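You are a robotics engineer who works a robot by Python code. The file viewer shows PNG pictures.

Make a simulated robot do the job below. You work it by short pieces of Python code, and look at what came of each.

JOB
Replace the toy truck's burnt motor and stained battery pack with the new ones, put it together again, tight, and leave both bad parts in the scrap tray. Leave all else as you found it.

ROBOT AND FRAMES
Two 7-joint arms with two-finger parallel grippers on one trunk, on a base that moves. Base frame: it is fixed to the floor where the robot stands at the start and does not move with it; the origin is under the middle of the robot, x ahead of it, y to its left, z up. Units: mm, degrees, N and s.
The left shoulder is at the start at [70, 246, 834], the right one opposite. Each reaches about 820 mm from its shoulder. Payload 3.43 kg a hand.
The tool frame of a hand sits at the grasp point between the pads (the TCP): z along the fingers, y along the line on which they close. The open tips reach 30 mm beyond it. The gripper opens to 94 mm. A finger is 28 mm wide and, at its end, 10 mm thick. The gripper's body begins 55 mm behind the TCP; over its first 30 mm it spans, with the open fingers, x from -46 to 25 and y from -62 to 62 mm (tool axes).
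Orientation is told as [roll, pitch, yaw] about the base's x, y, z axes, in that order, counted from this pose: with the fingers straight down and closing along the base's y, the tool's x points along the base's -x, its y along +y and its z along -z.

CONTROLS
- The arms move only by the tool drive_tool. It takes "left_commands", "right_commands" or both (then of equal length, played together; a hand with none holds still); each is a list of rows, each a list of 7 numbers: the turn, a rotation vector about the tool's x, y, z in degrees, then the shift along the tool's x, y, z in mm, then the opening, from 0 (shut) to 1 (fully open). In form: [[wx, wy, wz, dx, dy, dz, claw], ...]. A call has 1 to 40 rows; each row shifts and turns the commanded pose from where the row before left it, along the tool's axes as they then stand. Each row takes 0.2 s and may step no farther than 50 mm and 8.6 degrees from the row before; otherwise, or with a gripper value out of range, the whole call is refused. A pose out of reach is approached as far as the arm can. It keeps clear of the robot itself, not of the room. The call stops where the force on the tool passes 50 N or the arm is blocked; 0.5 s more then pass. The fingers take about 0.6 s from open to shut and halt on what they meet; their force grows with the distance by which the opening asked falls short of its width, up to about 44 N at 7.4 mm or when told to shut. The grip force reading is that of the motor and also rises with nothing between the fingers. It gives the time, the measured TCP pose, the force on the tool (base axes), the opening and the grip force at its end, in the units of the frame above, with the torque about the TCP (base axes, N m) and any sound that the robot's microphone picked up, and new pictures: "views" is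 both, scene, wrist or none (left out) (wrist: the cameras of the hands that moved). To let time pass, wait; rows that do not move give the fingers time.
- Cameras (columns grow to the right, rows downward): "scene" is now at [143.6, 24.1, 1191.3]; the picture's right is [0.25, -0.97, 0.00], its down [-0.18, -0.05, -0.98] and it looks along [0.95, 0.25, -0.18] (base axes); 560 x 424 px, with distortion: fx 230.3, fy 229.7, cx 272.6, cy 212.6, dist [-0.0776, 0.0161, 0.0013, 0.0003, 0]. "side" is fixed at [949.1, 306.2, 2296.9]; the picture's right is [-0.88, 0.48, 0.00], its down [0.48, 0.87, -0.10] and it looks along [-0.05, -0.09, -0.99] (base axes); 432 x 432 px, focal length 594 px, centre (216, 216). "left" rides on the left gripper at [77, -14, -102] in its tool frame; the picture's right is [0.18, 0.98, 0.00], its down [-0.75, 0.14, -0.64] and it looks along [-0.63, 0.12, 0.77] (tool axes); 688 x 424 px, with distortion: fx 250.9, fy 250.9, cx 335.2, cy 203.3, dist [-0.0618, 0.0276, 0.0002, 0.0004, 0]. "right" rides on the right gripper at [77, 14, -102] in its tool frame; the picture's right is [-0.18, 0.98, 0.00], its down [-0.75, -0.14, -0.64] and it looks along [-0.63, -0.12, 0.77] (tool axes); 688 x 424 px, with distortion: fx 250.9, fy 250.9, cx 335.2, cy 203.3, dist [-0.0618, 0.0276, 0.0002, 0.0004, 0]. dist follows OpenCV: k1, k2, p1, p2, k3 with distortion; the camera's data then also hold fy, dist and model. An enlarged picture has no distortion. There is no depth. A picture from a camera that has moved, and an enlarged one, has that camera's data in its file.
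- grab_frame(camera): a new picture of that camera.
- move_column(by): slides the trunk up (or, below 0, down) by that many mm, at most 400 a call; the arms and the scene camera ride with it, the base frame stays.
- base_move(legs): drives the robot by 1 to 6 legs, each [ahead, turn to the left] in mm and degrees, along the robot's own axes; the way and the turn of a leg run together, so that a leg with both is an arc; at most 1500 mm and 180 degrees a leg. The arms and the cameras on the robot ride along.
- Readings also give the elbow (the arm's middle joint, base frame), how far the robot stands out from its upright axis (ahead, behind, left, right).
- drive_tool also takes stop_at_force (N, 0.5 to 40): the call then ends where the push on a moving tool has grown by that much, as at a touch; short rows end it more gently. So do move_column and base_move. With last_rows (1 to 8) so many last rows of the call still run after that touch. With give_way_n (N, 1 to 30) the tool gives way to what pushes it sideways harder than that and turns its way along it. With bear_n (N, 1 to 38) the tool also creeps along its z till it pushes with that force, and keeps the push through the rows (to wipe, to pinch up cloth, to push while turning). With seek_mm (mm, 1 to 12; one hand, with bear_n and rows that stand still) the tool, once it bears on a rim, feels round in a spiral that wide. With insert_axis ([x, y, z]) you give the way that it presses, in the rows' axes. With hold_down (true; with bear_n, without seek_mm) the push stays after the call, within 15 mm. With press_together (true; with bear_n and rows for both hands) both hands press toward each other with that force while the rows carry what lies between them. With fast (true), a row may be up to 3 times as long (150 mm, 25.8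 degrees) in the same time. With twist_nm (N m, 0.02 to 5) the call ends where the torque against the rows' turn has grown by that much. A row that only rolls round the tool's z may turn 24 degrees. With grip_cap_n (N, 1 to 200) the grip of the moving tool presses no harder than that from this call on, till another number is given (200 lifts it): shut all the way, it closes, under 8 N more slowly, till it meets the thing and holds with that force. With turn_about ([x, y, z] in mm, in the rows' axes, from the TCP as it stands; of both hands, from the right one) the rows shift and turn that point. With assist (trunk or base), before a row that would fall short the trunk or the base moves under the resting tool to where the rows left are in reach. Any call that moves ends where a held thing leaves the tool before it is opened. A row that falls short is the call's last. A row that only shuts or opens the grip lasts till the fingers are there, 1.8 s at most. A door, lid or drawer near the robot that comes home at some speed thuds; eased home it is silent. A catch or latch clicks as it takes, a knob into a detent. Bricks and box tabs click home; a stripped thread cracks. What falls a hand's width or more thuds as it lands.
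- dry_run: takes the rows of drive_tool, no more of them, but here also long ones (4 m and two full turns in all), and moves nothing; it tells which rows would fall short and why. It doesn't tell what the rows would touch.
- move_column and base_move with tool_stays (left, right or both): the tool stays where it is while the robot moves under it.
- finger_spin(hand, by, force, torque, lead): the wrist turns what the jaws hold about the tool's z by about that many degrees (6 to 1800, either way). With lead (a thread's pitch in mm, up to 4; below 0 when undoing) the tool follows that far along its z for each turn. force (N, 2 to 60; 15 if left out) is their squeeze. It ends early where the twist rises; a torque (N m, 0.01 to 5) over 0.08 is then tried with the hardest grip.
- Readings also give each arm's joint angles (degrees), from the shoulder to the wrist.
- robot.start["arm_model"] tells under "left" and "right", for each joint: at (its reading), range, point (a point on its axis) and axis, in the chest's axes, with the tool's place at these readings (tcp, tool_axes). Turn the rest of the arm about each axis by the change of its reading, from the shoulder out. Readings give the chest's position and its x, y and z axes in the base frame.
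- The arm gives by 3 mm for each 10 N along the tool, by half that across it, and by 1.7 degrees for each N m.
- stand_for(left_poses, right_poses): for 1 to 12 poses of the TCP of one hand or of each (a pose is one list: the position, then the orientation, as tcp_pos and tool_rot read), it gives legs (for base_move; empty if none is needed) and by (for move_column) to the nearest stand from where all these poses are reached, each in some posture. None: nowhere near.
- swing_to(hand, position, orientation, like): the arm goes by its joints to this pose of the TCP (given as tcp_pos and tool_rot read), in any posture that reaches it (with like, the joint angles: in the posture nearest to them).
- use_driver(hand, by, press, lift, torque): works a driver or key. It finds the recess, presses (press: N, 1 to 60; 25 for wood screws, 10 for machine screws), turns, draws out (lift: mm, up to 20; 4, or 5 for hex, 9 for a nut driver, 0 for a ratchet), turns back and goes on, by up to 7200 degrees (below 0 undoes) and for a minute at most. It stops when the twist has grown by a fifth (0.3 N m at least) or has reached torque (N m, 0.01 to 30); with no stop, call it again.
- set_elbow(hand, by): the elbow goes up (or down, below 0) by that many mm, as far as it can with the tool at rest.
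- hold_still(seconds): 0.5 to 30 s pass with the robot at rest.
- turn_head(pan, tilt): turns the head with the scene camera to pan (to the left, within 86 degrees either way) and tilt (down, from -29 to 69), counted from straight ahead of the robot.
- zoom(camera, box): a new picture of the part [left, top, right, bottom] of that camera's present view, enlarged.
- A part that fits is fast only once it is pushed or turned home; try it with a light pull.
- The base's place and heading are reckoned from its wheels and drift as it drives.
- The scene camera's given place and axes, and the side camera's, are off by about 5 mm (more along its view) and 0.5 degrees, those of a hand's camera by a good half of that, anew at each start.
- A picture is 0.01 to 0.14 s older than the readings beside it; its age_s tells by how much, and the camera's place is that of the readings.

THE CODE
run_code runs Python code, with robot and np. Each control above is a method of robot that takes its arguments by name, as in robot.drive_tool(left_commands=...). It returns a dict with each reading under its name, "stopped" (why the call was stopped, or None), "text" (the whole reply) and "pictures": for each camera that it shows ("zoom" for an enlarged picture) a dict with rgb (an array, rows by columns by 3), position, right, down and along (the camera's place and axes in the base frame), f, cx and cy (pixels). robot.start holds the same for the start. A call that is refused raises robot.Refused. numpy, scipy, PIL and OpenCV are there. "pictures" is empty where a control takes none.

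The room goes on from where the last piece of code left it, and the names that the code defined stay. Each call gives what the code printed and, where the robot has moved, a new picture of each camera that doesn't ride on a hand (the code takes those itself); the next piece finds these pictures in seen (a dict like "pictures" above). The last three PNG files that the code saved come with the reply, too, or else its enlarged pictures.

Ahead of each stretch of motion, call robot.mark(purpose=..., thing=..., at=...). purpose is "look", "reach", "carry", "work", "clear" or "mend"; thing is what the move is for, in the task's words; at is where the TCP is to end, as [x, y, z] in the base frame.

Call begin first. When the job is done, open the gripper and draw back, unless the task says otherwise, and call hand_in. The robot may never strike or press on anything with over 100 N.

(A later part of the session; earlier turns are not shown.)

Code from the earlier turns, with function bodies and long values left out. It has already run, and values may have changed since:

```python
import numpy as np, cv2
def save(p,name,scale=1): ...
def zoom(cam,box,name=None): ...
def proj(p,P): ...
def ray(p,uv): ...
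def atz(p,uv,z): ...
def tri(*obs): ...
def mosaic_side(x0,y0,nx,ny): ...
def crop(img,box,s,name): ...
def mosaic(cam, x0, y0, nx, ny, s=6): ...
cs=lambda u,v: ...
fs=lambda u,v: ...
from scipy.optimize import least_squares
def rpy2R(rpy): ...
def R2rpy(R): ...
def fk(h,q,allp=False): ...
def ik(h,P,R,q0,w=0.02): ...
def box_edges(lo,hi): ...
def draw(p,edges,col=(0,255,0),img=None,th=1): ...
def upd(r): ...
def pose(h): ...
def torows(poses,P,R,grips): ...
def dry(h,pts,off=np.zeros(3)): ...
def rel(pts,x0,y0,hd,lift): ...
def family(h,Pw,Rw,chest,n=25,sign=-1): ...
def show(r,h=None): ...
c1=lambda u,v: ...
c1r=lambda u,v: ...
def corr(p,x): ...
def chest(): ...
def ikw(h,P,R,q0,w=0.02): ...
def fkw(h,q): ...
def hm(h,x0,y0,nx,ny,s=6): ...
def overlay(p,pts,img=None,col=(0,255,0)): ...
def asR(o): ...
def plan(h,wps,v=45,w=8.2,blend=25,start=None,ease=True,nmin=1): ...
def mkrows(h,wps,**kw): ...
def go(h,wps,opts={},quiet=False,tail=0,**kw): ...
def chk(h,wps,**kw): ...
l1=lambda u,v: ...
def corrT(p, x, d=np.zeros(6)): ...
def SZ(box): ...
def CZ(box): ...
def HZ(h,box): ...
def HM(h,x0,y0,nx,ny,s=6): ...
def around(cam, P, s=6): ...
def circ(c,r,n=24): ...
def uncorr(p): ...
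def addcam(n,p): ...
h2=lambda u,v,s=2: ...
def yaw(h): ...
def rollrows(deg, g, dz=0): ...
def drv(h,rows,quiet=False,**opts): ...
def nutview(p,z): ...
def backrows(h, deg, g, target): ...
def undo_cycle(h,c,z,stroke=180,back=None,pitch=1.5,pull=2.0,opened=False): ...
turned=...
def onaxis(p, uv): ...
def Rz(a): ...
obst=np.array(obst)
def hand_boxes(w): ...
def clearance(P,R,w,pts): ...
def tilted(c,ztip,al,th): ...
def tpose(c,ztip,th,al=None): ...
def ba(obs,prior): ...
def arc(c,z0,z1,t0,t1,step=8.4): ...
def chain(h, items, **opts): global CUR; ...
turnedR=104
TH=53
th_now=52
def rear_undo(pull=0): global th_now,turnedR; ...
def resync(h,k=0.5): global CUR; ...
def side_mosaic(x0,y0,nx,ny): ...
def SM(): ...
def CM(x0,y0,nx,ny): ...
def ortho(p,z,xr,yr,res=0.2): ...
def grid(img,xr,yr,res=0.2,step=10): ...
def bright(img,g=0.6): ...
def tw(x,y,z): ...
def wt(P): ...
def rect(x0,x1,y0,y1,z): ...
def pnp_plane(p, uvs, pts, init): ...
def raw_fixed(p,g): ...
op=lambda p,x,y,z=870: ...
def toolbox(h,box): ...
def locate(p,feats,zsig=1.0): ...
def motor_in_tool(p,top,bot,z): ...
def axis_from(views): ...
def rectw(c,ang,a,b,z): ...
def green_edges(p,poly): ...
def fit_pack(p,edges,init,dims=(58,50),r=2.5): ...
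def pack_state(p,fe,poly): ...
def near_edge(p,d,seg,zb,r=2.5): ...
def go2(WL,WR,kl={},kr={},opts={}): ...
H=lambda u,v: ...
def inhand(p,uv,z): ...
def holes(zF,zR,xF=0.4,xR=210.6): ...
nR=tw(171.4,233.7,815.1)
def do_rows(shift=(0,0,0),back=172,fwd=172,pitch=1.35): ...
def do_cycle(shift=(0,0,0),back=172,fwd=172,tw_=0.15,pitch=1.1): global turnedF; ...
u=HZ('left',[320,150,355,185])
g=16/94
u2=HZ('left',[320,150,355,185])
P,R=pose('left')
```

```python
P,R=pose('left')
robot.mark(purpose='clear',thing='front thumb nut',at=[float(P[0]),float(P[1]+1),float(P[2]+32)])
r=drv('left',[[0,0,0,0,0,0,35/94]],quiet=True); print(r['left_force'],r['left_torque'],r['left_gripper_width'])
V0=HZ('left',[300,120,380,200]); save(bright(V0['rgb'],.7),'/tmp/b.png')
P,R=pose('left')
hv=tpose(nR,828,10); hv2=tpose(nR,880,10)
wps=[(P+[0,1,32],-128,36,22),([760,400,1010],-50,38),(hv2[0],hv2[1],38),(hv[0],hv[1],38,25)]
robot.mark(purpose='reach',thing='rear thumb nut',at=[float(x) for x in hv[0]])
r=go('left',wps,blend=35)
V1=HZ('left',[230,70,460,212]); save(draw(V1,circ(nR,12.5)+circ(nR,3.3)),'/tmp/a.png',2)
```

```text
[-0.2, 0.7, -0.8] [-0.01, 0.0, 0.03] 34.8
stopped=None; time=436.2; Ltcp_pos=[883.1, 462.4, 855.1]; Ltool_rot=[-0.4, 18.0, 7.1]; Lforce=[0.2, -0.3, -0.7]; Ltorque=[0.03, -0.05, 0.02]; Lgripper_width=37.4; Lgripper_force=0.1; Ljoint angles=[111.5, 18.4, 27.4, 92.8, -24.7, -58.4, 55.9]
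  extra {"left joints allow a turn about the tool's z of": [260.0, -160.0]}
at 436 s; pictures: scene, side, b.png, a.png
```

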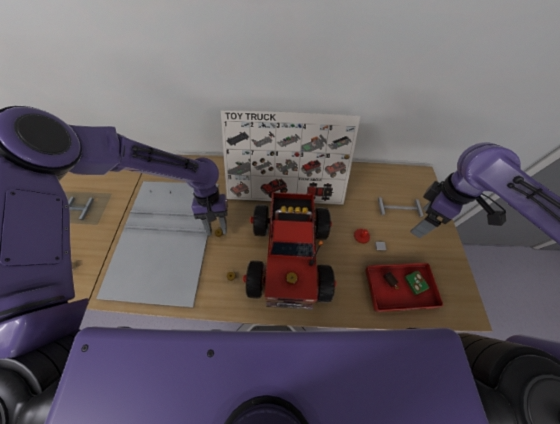

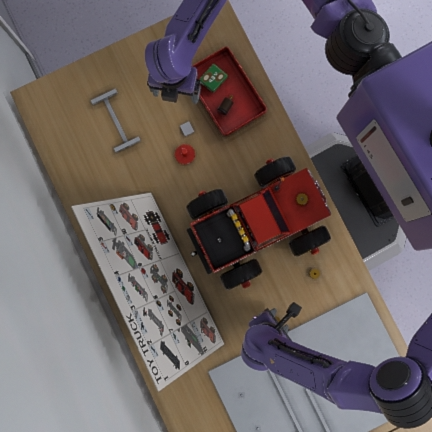

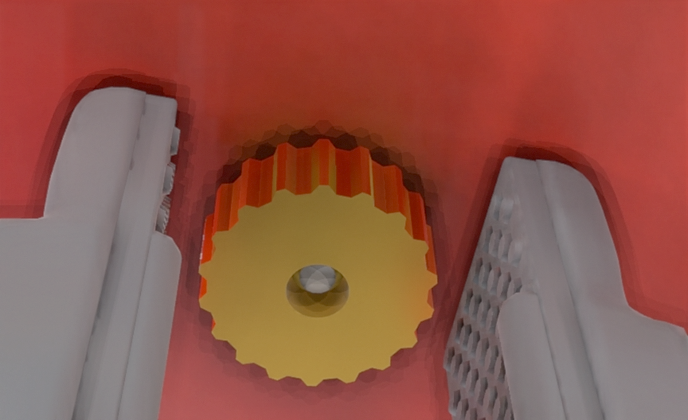

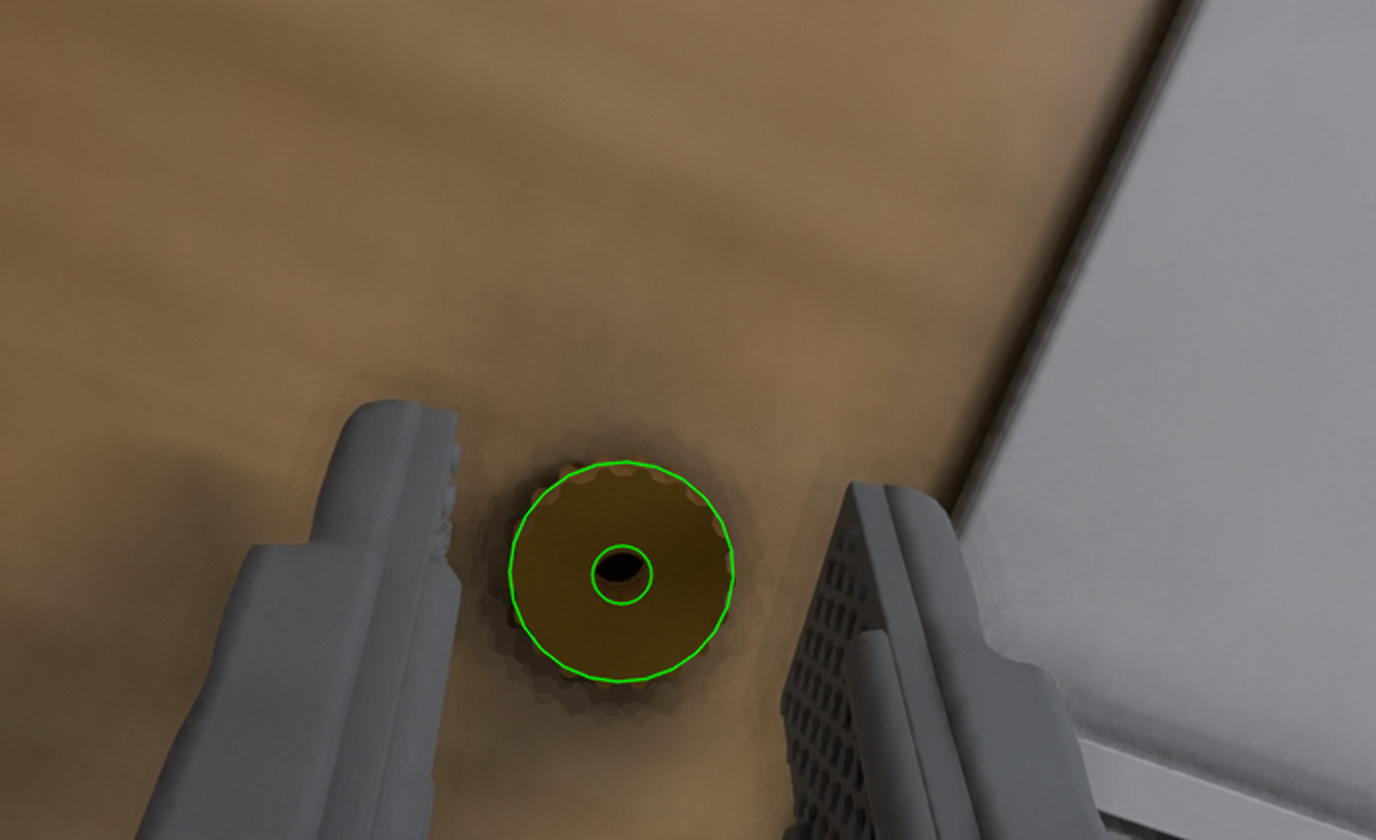

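```python
sR=around('side',tw(210,0,924.5)); xr,yr=(193,227),(-17,17)
save(grid(bright(ortho(sR,924.5,xr,yr,.05),.6),xr,yr,.05,5),'/tmp/b.png')
n=atz(V1,h2(622,580),815.1); print(n)
t=tpose(n,805.6,10); t1=tpose(n,815,10)
robot.mark(purpose='reach',thing='rear thumb nut',at=[float(x) for x in t[0]])
r=go('left',[(t1[0],t1[1],36,14),(t[0],t[1],34,7)])
V2=HZ('left',[230,70,460,212]); save(draw(V2,circ(n,12.5)+circ(n,3.3)),'/tmp/a.png',2)
```

```text
[878.26 462.01 815.1 ]
stopped=None; time=437.3; Ltcp_pos=[885.5, 462.9, 833.3]; Ltool_rot=[0.3, 17.8, 7.2]; Lforce=[-0.7, -0.3, 0.2]; Ltorque=[0.0, -0.04, -0.01]; Lgripper_width=34.4; Lgripper_force=0.1; Ljoint angles=[108.3, 16.7, 27.0, 89.9, -25.1, -57.2, 55.3]
  extra {"left joints allow a turn about the tool's z of": [260.0, -160.0]}
at 437 s; pictures: scene, side, b.png, a.png
```

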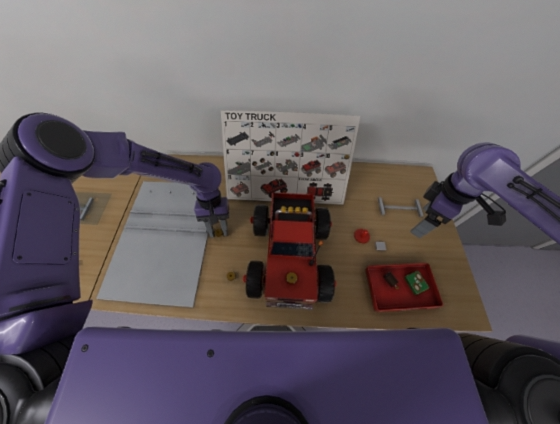

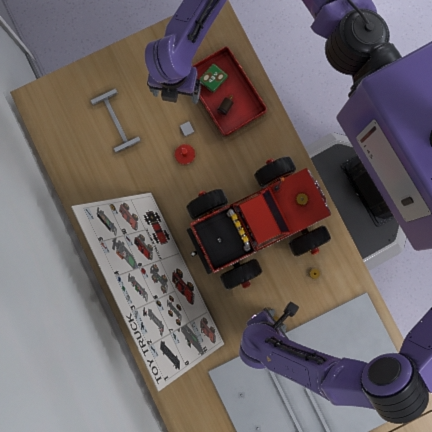

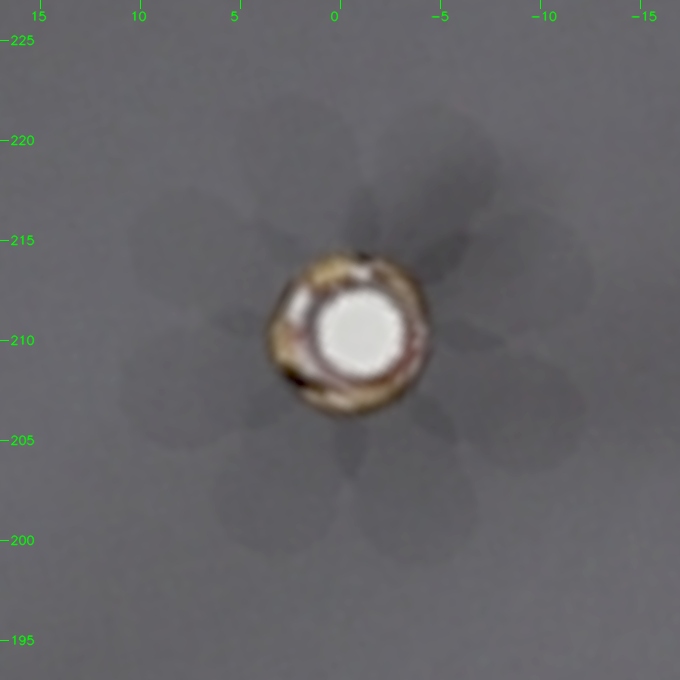

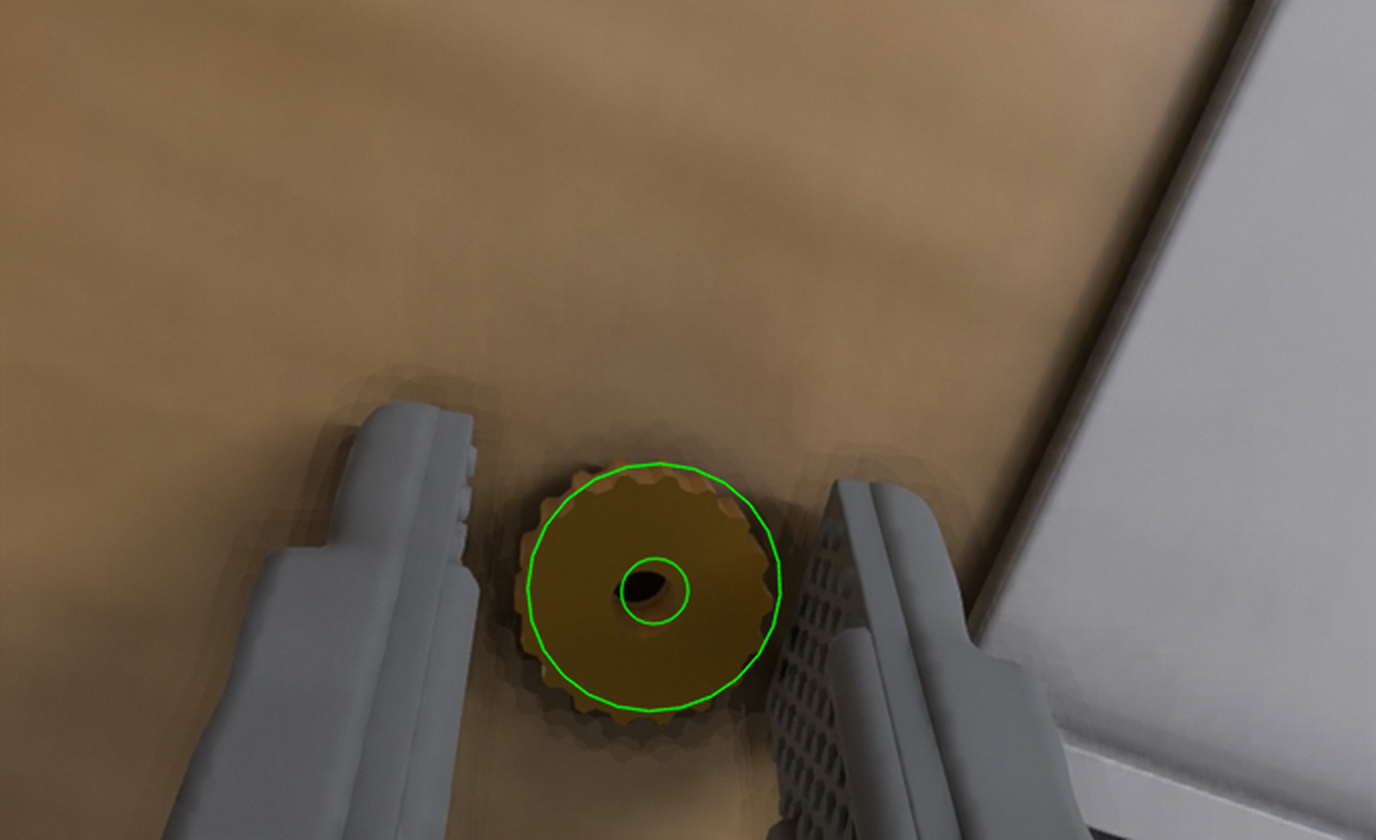

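```python
r=drv('left',[[0,0,0,0,0,0,20.0/94]])
V3=HZ('left',[230,90,460,232]); 
SR=tw(210.3,-0.9,924.5); print(SR)
a=tpose(nR+[8,-8,0],915,20); b=tpose((908,320),968,45); c=tpose(SR,965,53); d=tpose(SR,936,53)
wps=[(a[0],a[1]),(b[0],b[1]),(c[0],c[1],None,35),(d[0],d[1],None,14)]
po,gs=plan('left',wps,blend=25)
print([round(clearance(p_,R_,24,obst),1) for p_,R_ in po]); print(np.array([p_+R_@[0,0,30] for p_,R_ in po]))
print(chk('left',wps,blend=25))
save(V3,'/tmp/a.png',2)
```

```text
stopped=None; time=438.1; Ltcp_pos=[885.9, 462.9, 833.2]; Ltool_rot=[0.3, 17.8, 7.2]; Lforce=[-0.6, 0.0, 0.0]; Ltorque=[0.01, 0.01, 0.03]; Lgripper_width=24.2; Lgripper_force=21.2; Ljoint angles=[108.2, 16.6, 27.0, 89.7, -25.0, -57.2, 55.2]
  extra {'left_mean force': [-0.11, 0.1, -0.2], 'right_mean force': [0.42, -0.14, -0.2], "left joints allow a turn about the tool's z of": [260.0, -160.0]}
[905.   225.55 924.5 ]
[np.float64(152.1), np.float64(145.9), np.float64(138.2), np.float64(116.8), np.float64(88.7), np.float64(62.2), np.float64(41.2), np.float64(21.5), np.float64(17.3), np.float64(17.3), np.float64(19.9), np.float64(21.3)]
[[878.23 460.06 828.09]
 [880.91 456.71 870.72]
 [884.33 447.73 911.89]
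 [890.21 414.1  930.94]
 [897.   373.79 946.81]
 [903.59 334.97 961.87]
 [905.9  301.42 967.77]
 [905.   267.87 966.97]
 [904.14 234.57 964.14]
 [903.75 224.8  955.79]
 [903.72 224.02 942.57]
 [903.72 224.02 936.58]]
every row is in reach
at 438 s; pictures: scene, side, a.png
```

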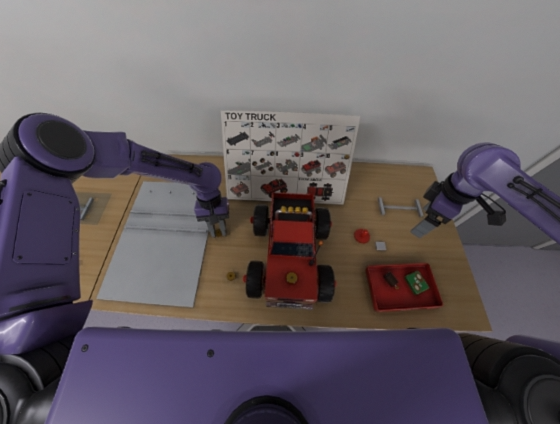

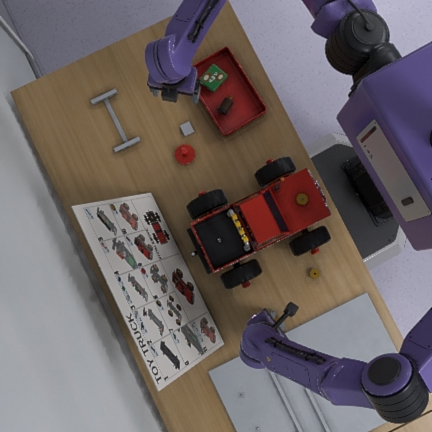

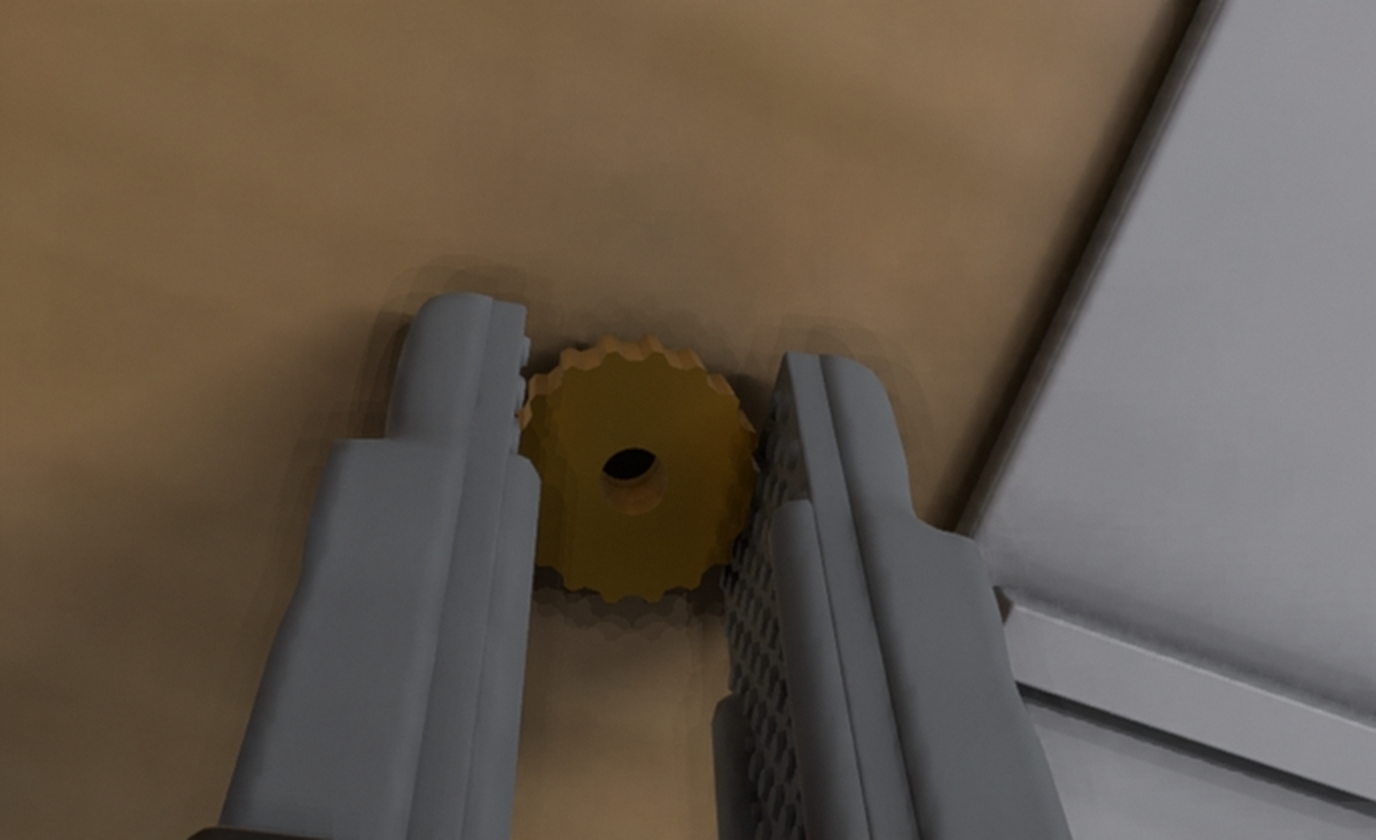

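```python
a=tpose(nR+[8,-8,0],920,20); b=tpose((908,320),972,45); c=tpose(SR,972,53)
wps=[(a[0],a[1]),(b[0],b[1]),(c[0],c[1],None,35)]
robot.mark(purpose='carry',thing='rear thumb nut',at=[float(x) for x in tpose(SR,922,53)[0]])
r=go('left',wps,blend=25); CUR=c
V4=HZ('left',[290,105,390,205]); 
img=draw(V4,circ(SR,2.15)+circ([SR[0],SR[1],913],3),img=bright(V4['rgb'],.6)); save(img,'/tmp/a.png',2)
print(pose('left')[0]-c[0])
```

```text
stopped=None; time=440.6; Ltcp_pos=[911.6, 231.0, 1003.7]; Ltool_rot=[0.0, 18.3, 50.0]; Lforce=[-0.4, -0.8, 0.1]; Ltorque=[-0.01, -0.03, 0.02]; Lgripper_width=24.2; Lgripper_force=22.1; Ljoint angles=[125.0, -5.9, 38.3, 80.9, 5.0, -62.3, 103.6]
  extra {"left joints allow a turn about the tool's z of": [350.0, -80.0]}
[ 1.94 -0.14  2.59]
at 441 s; pictures: scene, side, a.png
```

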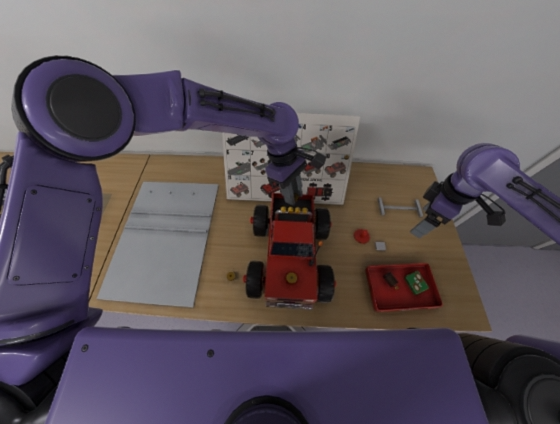

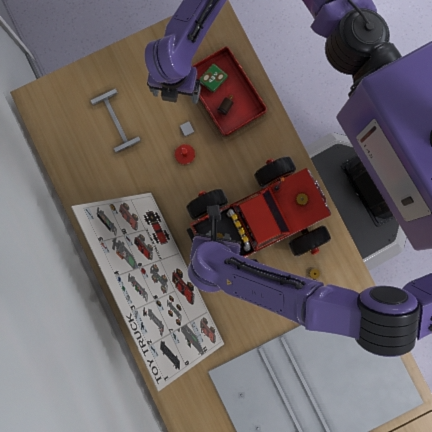

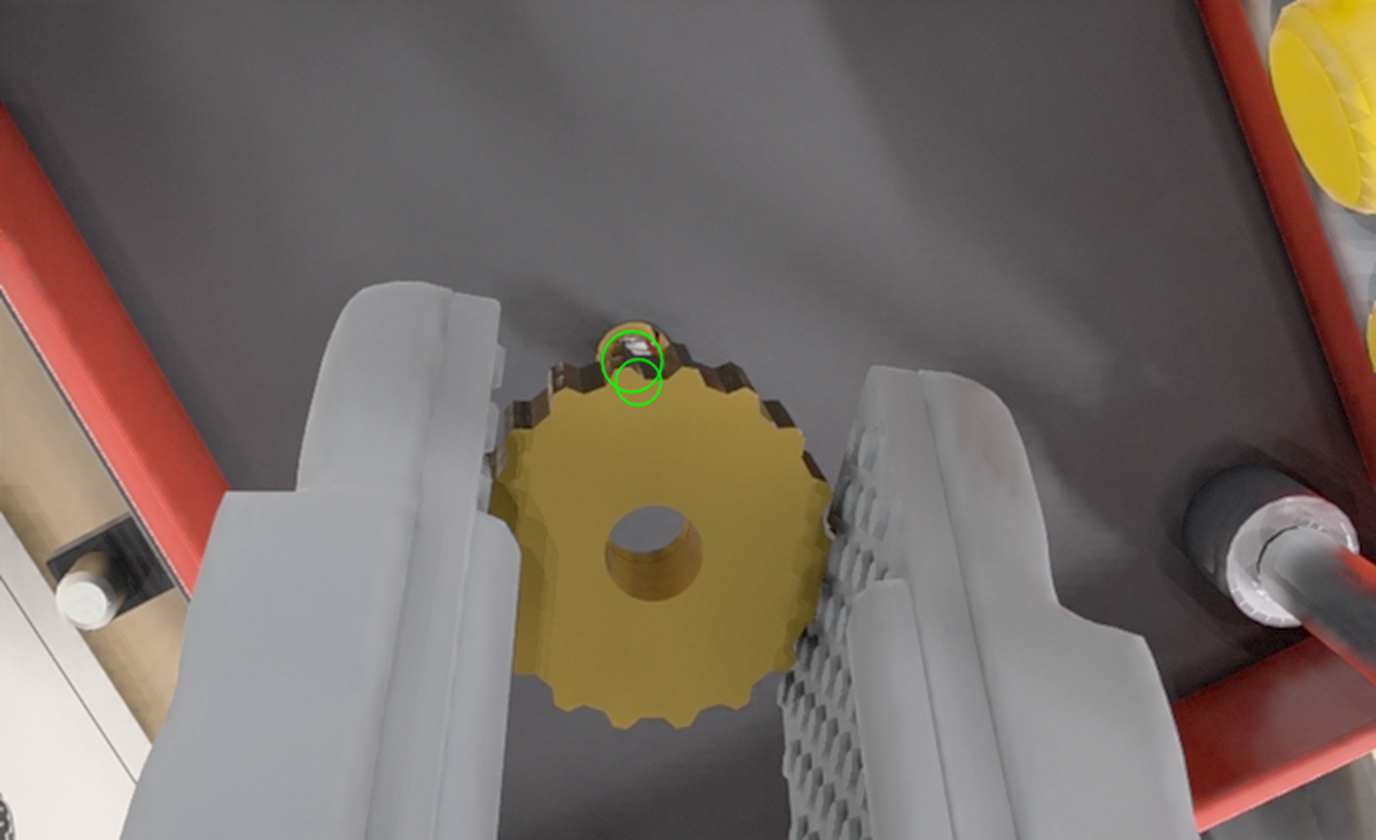

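```python
P,R=pose('left')
for dz in[17.5,18.5,19.5]:
    n=atz(V4,h2(654,553),P[2]-dz); s=atz(V4,h2(634,358),913.5); print(dz,n,s,(s-n)[:2])
# nut's size check and tilt: rim points
for dz in[17.5,18.5,19.5]:
    pts=np.array([atz(V4,h2(*uv),P[2]-dz) for uv in [(605,553),(703,553),(654,505),(654,601),(625,728),(682,728),(632,369),(686,367)]]); print(dz,np.linalg.norm(pts[0]-pts[1]),np.linalg.norm(pts[2]-pts[3]),np.linalg.norm(pts[4]-pts[7]),np.linalg.norm(pts[5]-pts[6]))
nb=atz(V4,h2(654,553),P[2]-18.5)
img=draw(V4,circ(nb,3.3,36)+circ(nb-[0,0,11.5],3.3,36)+circ(nb,12.5,48),img=bright(V4['rgb'],.6)); save(img,'/tmp/a.png',2)
```

```text
17.5 [907.14 224.89 986.2 ] [904.63 225.31 913.5 ] [-2.51  0.42]
18.5 [907.22 225.15 985.2 ] [904.63 225.31 913.5 ] [-2.58  0.16]
19.5 [907.29 225.41 984.2 ] [904.63 225.31 913.5 ] [-2.66 -0.1 ]
17.5 6.641521462197204 6.656462572389126 25.2788076270901 25.16554133395216
18.5 6.689867430484016 6.704917302266644 25.462820949763625 25.348730151480627
19.5 6.73821339877073 6.7533720321442186 25.64683427243699 25.531918969009116
at 441 s; pictures: a.png
```

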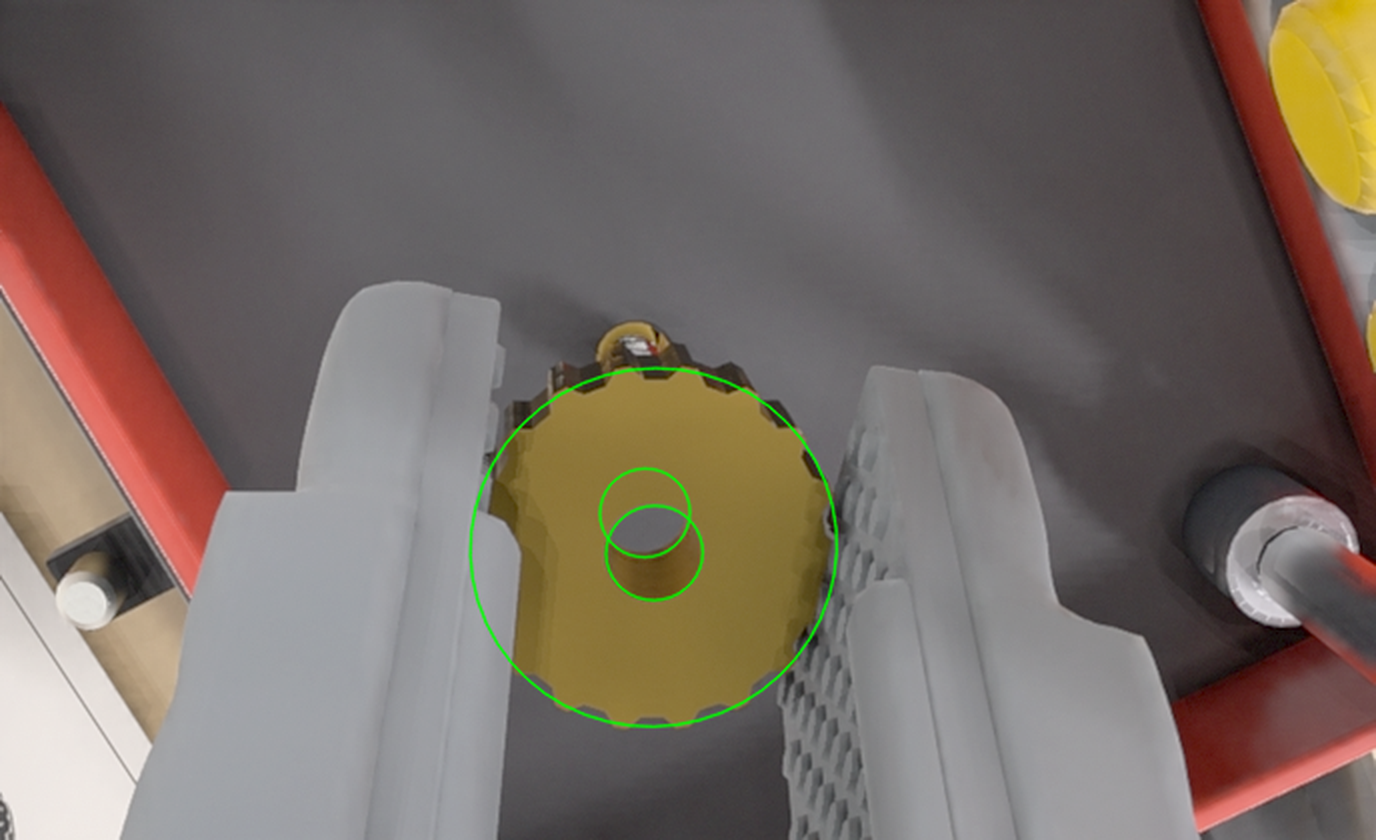

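```python
P,R=pose('left')
NR=np.array([904.7,225.4]); 
t=P+[-2.5,0.2,-45]
robot.mark(purpose='carry',thing='rear thumb nut',at=[float(x) for x in tpose(NR,922,53)[0]])
r=go('left',[(P+[-2.5,0.2,-30],tpose(NR,0,53)[1],None,20),(t,None,None,9)])
V5=HZ('left',[290,105,390,205]); P,R=pose('left')
nb=atz(V5,h2(654,553),P[2]-18.5); print(nb,P)
img=draw(V5,circ([nb[0],nb[1],924.5],2.15,36),img=bright(V5['rgb'],.6)); save(img,'/tmp/a.png',2)
V5b=HZ('left',[325,155,350,180]); save(draw(V5b,circ([nb[0],nb[1],924.5],2.15,36),img=bright(V5b['rgb'],.6)),'/tmp/b.png',1.5)
```

```text
stopped=None; time=442.0; Ltcp_pos=[908.2, 231.4, 958.3]; Ltool_rot=[-0.2, 17.7, 50.4]; Lforce=[0.0, 0.3, -1.0]; Ltorque=[-0.03, -0.01, 0.01]; Lgripper_width=24.2; Lgripper_force=21.7; Ljoint angles=[121.0, -8.0, 35.8, 81.1, 2.8, -56.2, 101.1]
  extra {"left joints allow a turn about the tool's z of": [320.0, -70.0]}
[903.81 225.23 939.8 ] [908.2 231.4 958.3]
at 442 s; pictures: scene, side, a.png, b.png
```

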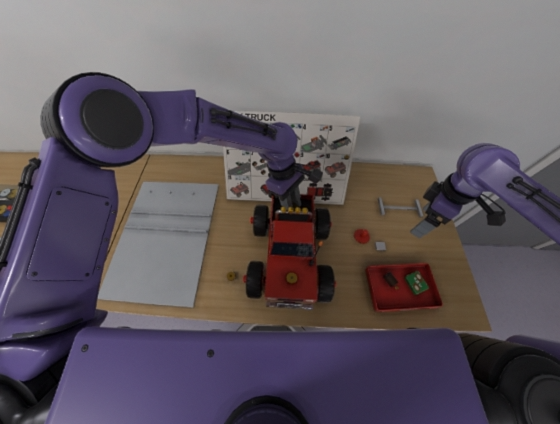

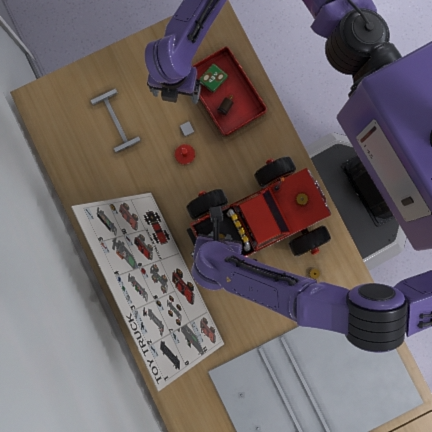

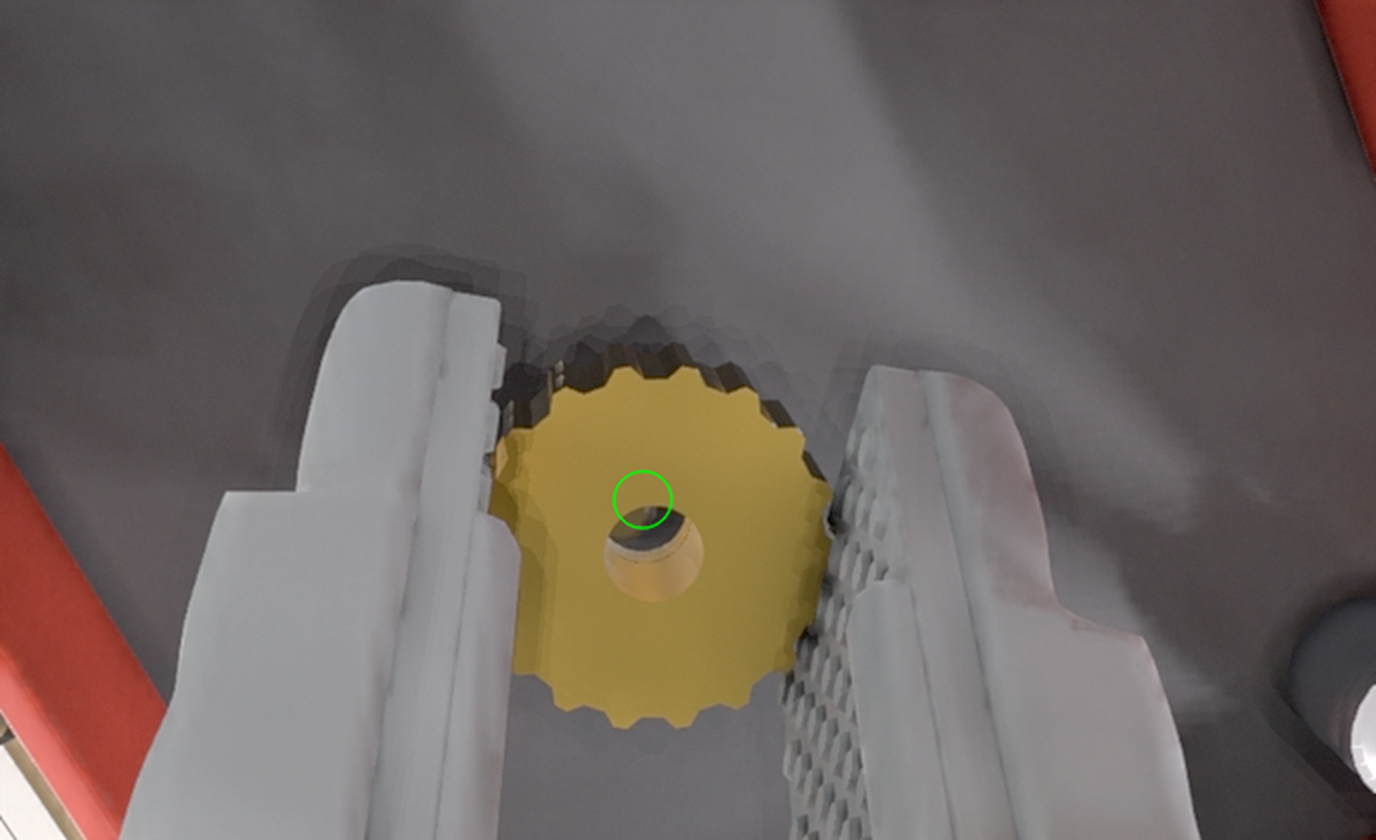

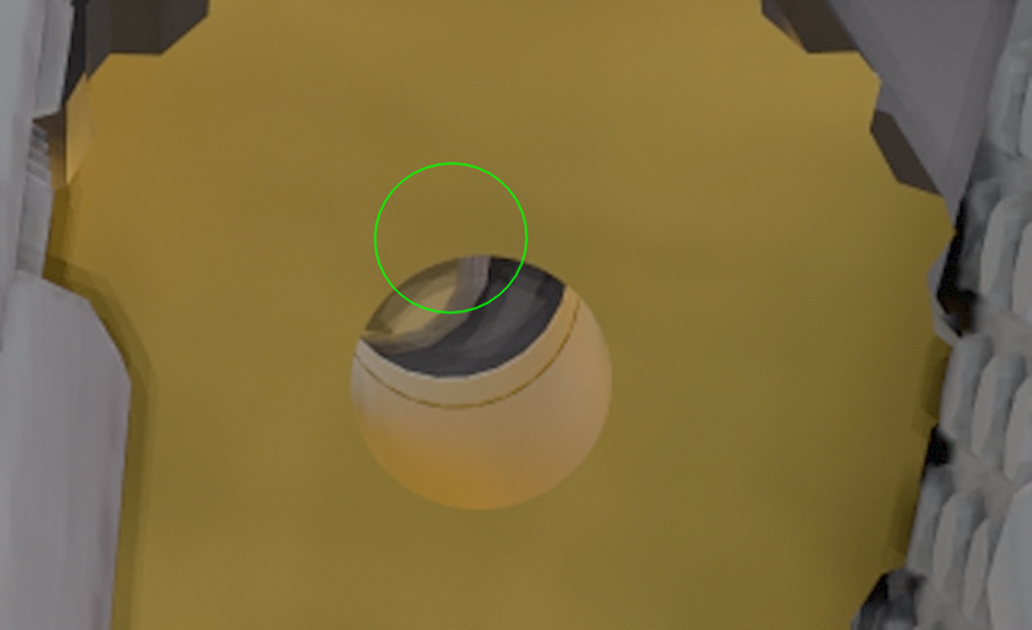

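```python
pts=np.array([atz(V5b,h2(u,v,1.5),923.7) for u,v in [(490,260),(483,290),(460,322),(420,345),(378,350)]])[:,:2]
s=least_squares(lambda c:np.linalg.norm(pts-c,axis=1)-3.0,pts.mean(0)+(atz(V5b,h2(388,250,1.5),923.7)[:2]-pts.mean(0)))
nb=atz(V5b,h2(481,382,1.5),P[2]-18.5)
off=s.x-nb[:2]; print(s.x,s.fun,nb,off)
# lower rim of the hole, for the nut's own axis
pl=np.array([atz(V5b,h2(u,v,1.5),nb[2]-12) for u,v in [(566,288),(535,343),(490,371),(450,378),(400,368),(362,342)]])[:,:2]
s2=least_squares(lambda c:np.linalg.norm(pl-c[:2],axis=1)-c[2],[nb[0],nb[1],3.3]); print(s2.x,s2.fun, s.x-s2.x[:2])
```

```text
[905.6  224.77] [-0.03  0.02  0.02 -0.01 -0.01] [903.85 225.29 939.8 ] [ 1.75 -0.52]
[903.91 225.02   3.34] [-0.01  0.01  0.   -0.01 -0.    0.01] [ 1.69 -0.25]
at 442 s; pictures: none, as the robot has not moved
```

```python
P,R=pose('left'); g=20/94
robot.mark(purpose='carry',thing='rear thumb nut',at=[float(P[0]+1.7),float(P[1]-.3),950.])
rows=[[0,0,0,*(R.T@np.array([1.7,-0.3,-1.0])),g]]+[[0,0,0,*(R.T@np.array([0,0,-1.5])),g]]*7
r=drv('left',rows,stop_at_force=3)
V6=HZ('left',[320,145,360,185]); save(bright(V6['rgb'],.6),'/tmp/a.png',1.5)
```

```text
stopped=stopped in row 8 (left hand): the force on the tool changed by as much as was asked; the commanded pose now lies on the row's line, as far along as the tool got; time=444.0; Ltcp_pos=[909.9, 231.9, 950.8]; Ltool_rot=[-0.1, 17.6, 50.5]; Lforce=[-0.3, 1.1, 0.8]; Ltorque=[0.03, 0.1, 0.0]; Lgripper_width=24.2; Lgripper_force=21.6; Ljoint angles=[119.6, -8.5, 35.3, 79.9, 2.7, -56.0, 100.6]
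  extra {"left joints allow a turn about the tool's z of": [320.0, -70.0], 'stopped in row 8 (left hand)': "the force on the tool changed by as much as was asked; the commanded pose now lies on the row's line, as far along as the tool got"}
at 444 s; pictures: scene, side, a.png
```

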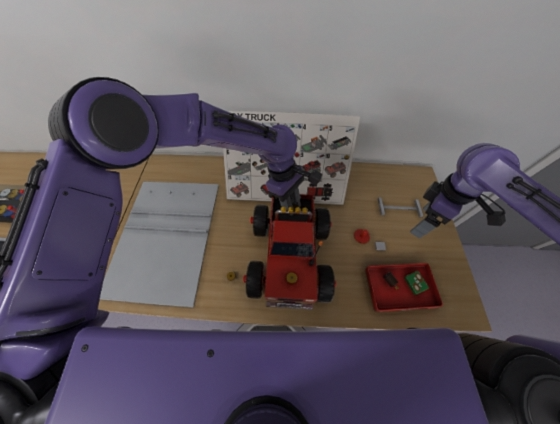

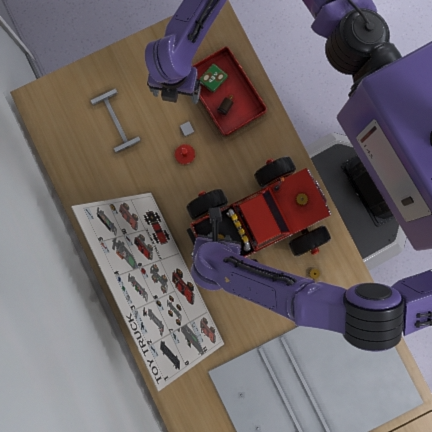

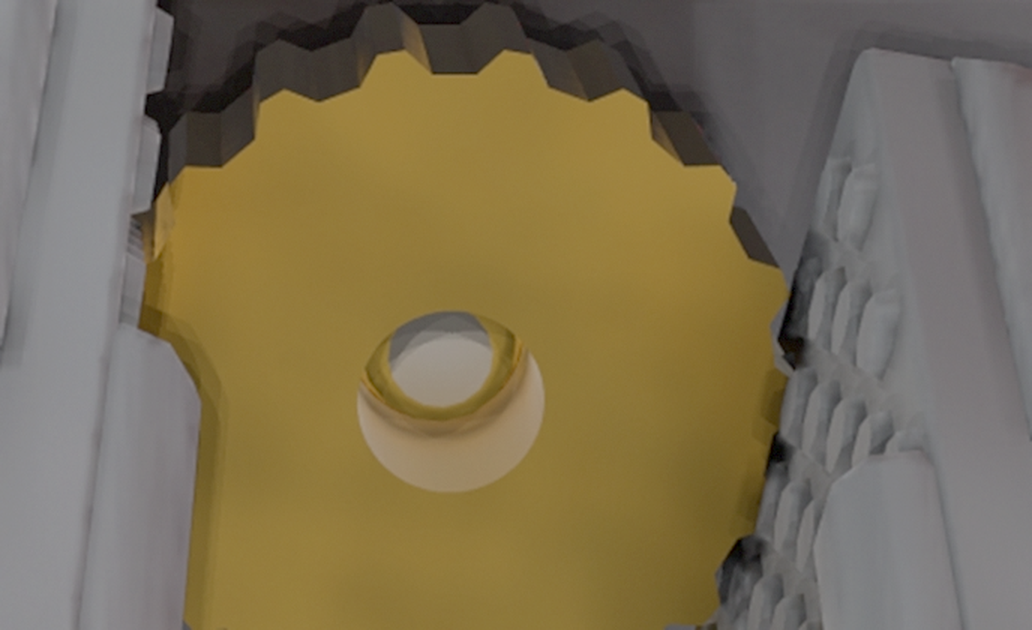

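```python
for th in[-70,-65,-60,-53,0,53,60,65,70]:
    print(th,[round(float(clearance(*tpose(NR,z,th),33,obst)),1) for z in(918,922)])
NR=np.array([905.2,225.6]); ZT=921.7
CUR=tpose(NR,ZT,53); print(CUR[0],pose('left')[0])
robot.mark(purpose='work',thing='rear thumb nut',at=[float(x) for x in tpose(NR,918,-53)[0]])
it=[(tpose(NR,ZT-0.7,53),20)]+[(a,20) for a in arc(NR,ZT-0.7,ZT-1.1,53,-53)]
r=chain('left',it,twist_nm=0.2); doneR=106; zR=ZT-1.1
V7=HZ('left',[320,145,360,185]); save(np.hstack([bright(V6['rgb'],.6),bright(V7['rgb'],.6)]),'/tmp/a.png'); print(r['left_tcp_pos'],r['left_tool_rot'])
```

```text
-70 [4.1, 6.6]
-65 [5.3, 8.1]
-60 [6.3, 9.3]
-53 [8.7, 11.2]
0 [44.5, 45.0]
53 [8.5, 11.1]
60 [6.5, 9.3]
65 [5.5, 8.0]
70 [4.3, 6.5]
[909.85 231.18 950.81] [909.9 231.9 950.8]
None 447.3 err [-0.48  1.91  1.09] F [0.1, -0.9, 2.9] T [-0.01, 0.01, 0.01] 24.2 21.6 
[908.8, 221.5, 950.8] [0.3, 17.8, -55.6]
at 447 s; pictures: scene, side, a.png
```

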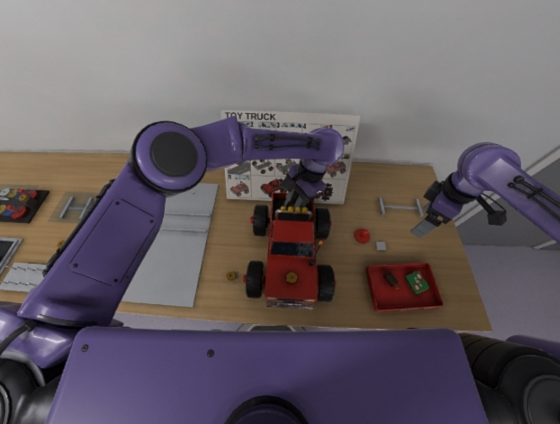

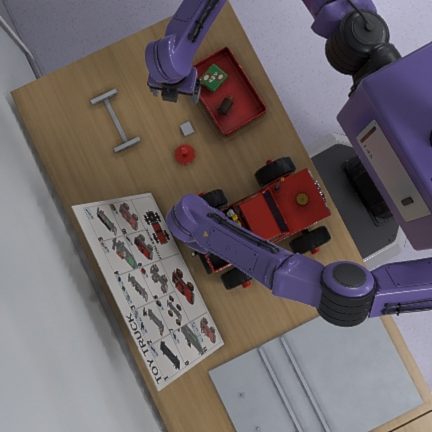

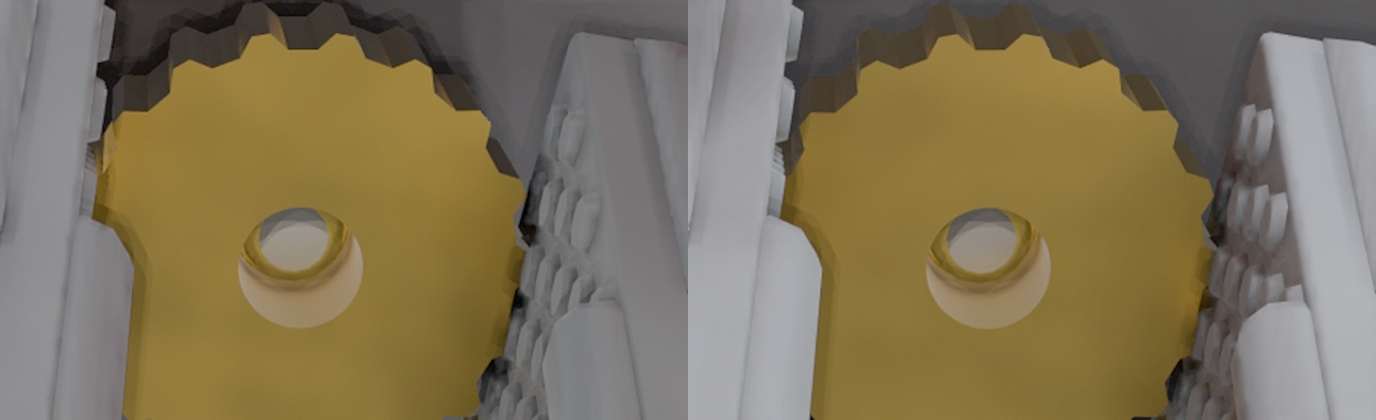

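```python
def rear_do(z0,dz=0.3,grip=20,t_end=-53,t_from=-53,tw_=0.13):
    global doneR,zR
    it=[(None,32)]+[(a,32) for a in arc(NR,zR,z0,t_from,53)]+[(None,grip)]+[(a,grip) for a in arc(NR,z0,z0-dz,53,t_end)]
    r=chain('left',it,twist_nm=tw_); doneR+=53-t_end; zR=z0-dz
    return r
robot.mark(purpose='work',thing='rear thumb nut',at=[float(x) for x in tpose(NR,918,-53)[0]])
ims=[]
for i in range(3):
    r=rear_do(921.4-0.25*i,dz=0.7 if i==0 else 0.35)
    ims.append(bright(HZ('left',[320,145,360,185])['rgb'],.6))
    if r['stopped']: break
print(doneR)
ims=[bright(V7['rgb'],.6)]+ims
save(np.vstack([np.hstack((ims*4)[:2]),np.hstack((ims*4)[2:4])]),'/tmp/a.png')
```

```text
None 454.2 err [-0.88 -0.09 -1.41] F [1.2, 2.0, 0.9] T [0.02, 0.0, 0.01] 23.7 22.0 
None 461.3 err [-0.58  1.31 -1.11] F [2.8, 0.0, 2.9] T [0.0, -0.05, 0.0] 23.7 21.4 
None 468.3 err [-1.48  2.51  0.14] F [1.6, 1.5, -0.2] T [-0.02, 0.05, 0.01] 23.9 21.6 
424
at 468 s; pictures: scene, side, a.png
```

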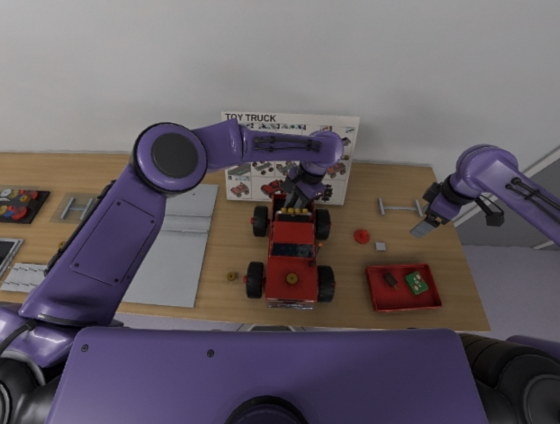

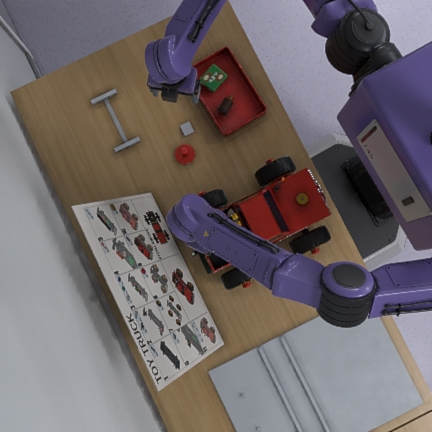

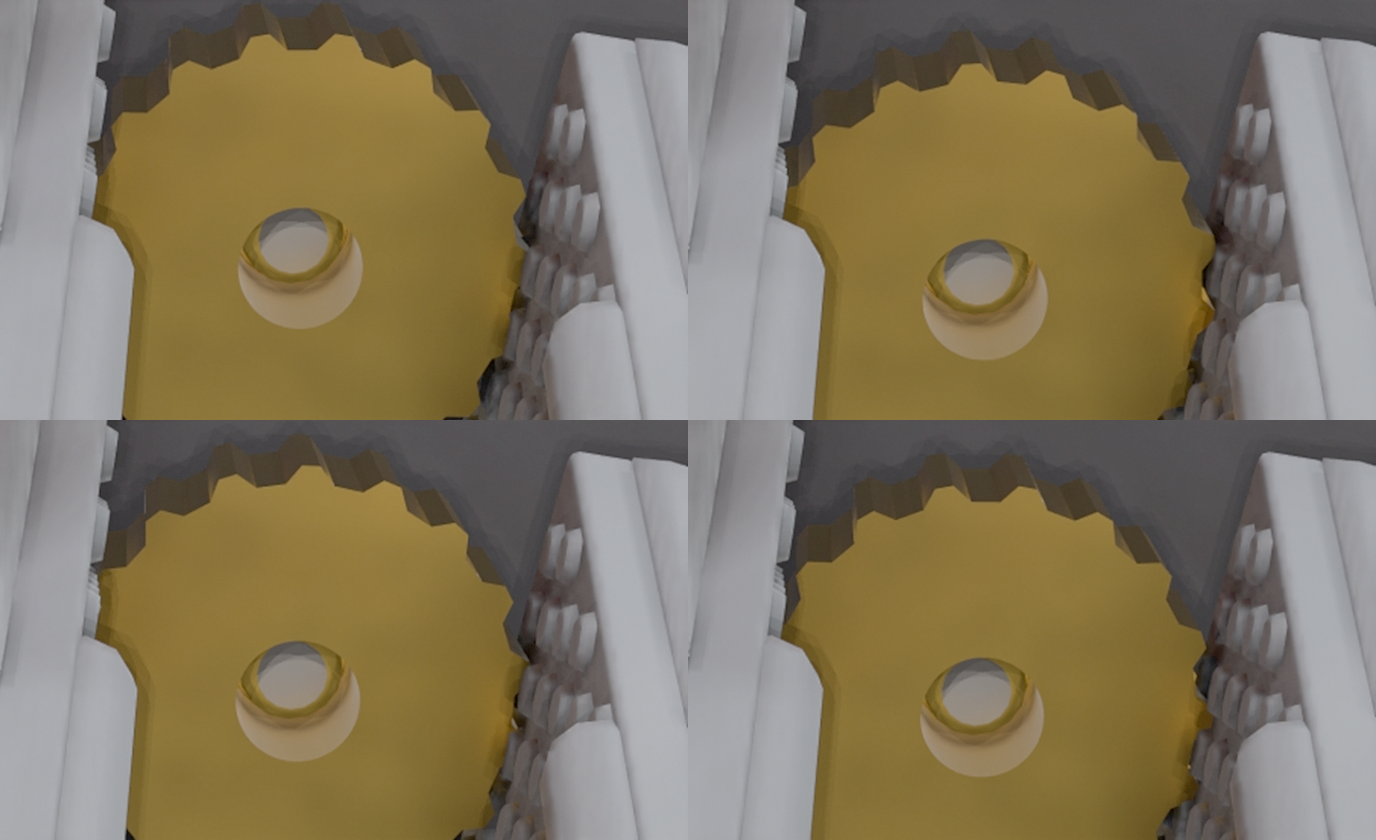

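```python
robot.mark(purpose='work',thing='rear thumb nut',at=[float(x) for x in tpose(NR,918.5,-53)[0]])
ims=[]
for i in range(5):
    r=rear_do(920.8-0.24*i,dz=0.3)
    ims.append(bright(HZ('left',[320,145,360,185])['rgb'],.6))
    if r['stopped'] or np.linalg.norm(r['left_force'])>8: break
print(doneR,r['left_tcp_pos'],r['left_tool_rot'],r['chest position'])
ims=ims[-4:]
save(np.vstack([np.hstack((ims*4)[:2]),np.hstack((ims*4)[2:4])]),'/tmp/a.png')
```

```text
None 475.2 err [-1.68  2.81  0.29] F [-0.5, 1.2, 0.1] T [-0.01, 0.0, 0.05] 23.9 21.6 
None 482.1 err [-0.48  2.21  3.13] F [2.9, 3.2, 0.1] T [0.01, 0.0, -0.01] 24.0 21.2 
None 489.0 err [-0.68  2.41  3.87] F [4.4, 2.1, 0.6] T [-0.04, -0.05, 0.0] 23.9 21.5 
None 496.6 err [-1.18  2.81  2.61] F [2.0, 3.3, -3.6] T [0.07, -0.01, -0.02] 23.8 22.6 
None 504.6 err [-2.88  3.51  3.95] F [2.5, 5.2, 0.9] T [0.18, -0.05, 0.0] 24.0 21.4 
954 [906.4, 223.1, 952.6] [0.5, 18.4, -55.5] [436.1, 289.0, 1210.1]
at 505 s; pictures: scene, side, a.png
```

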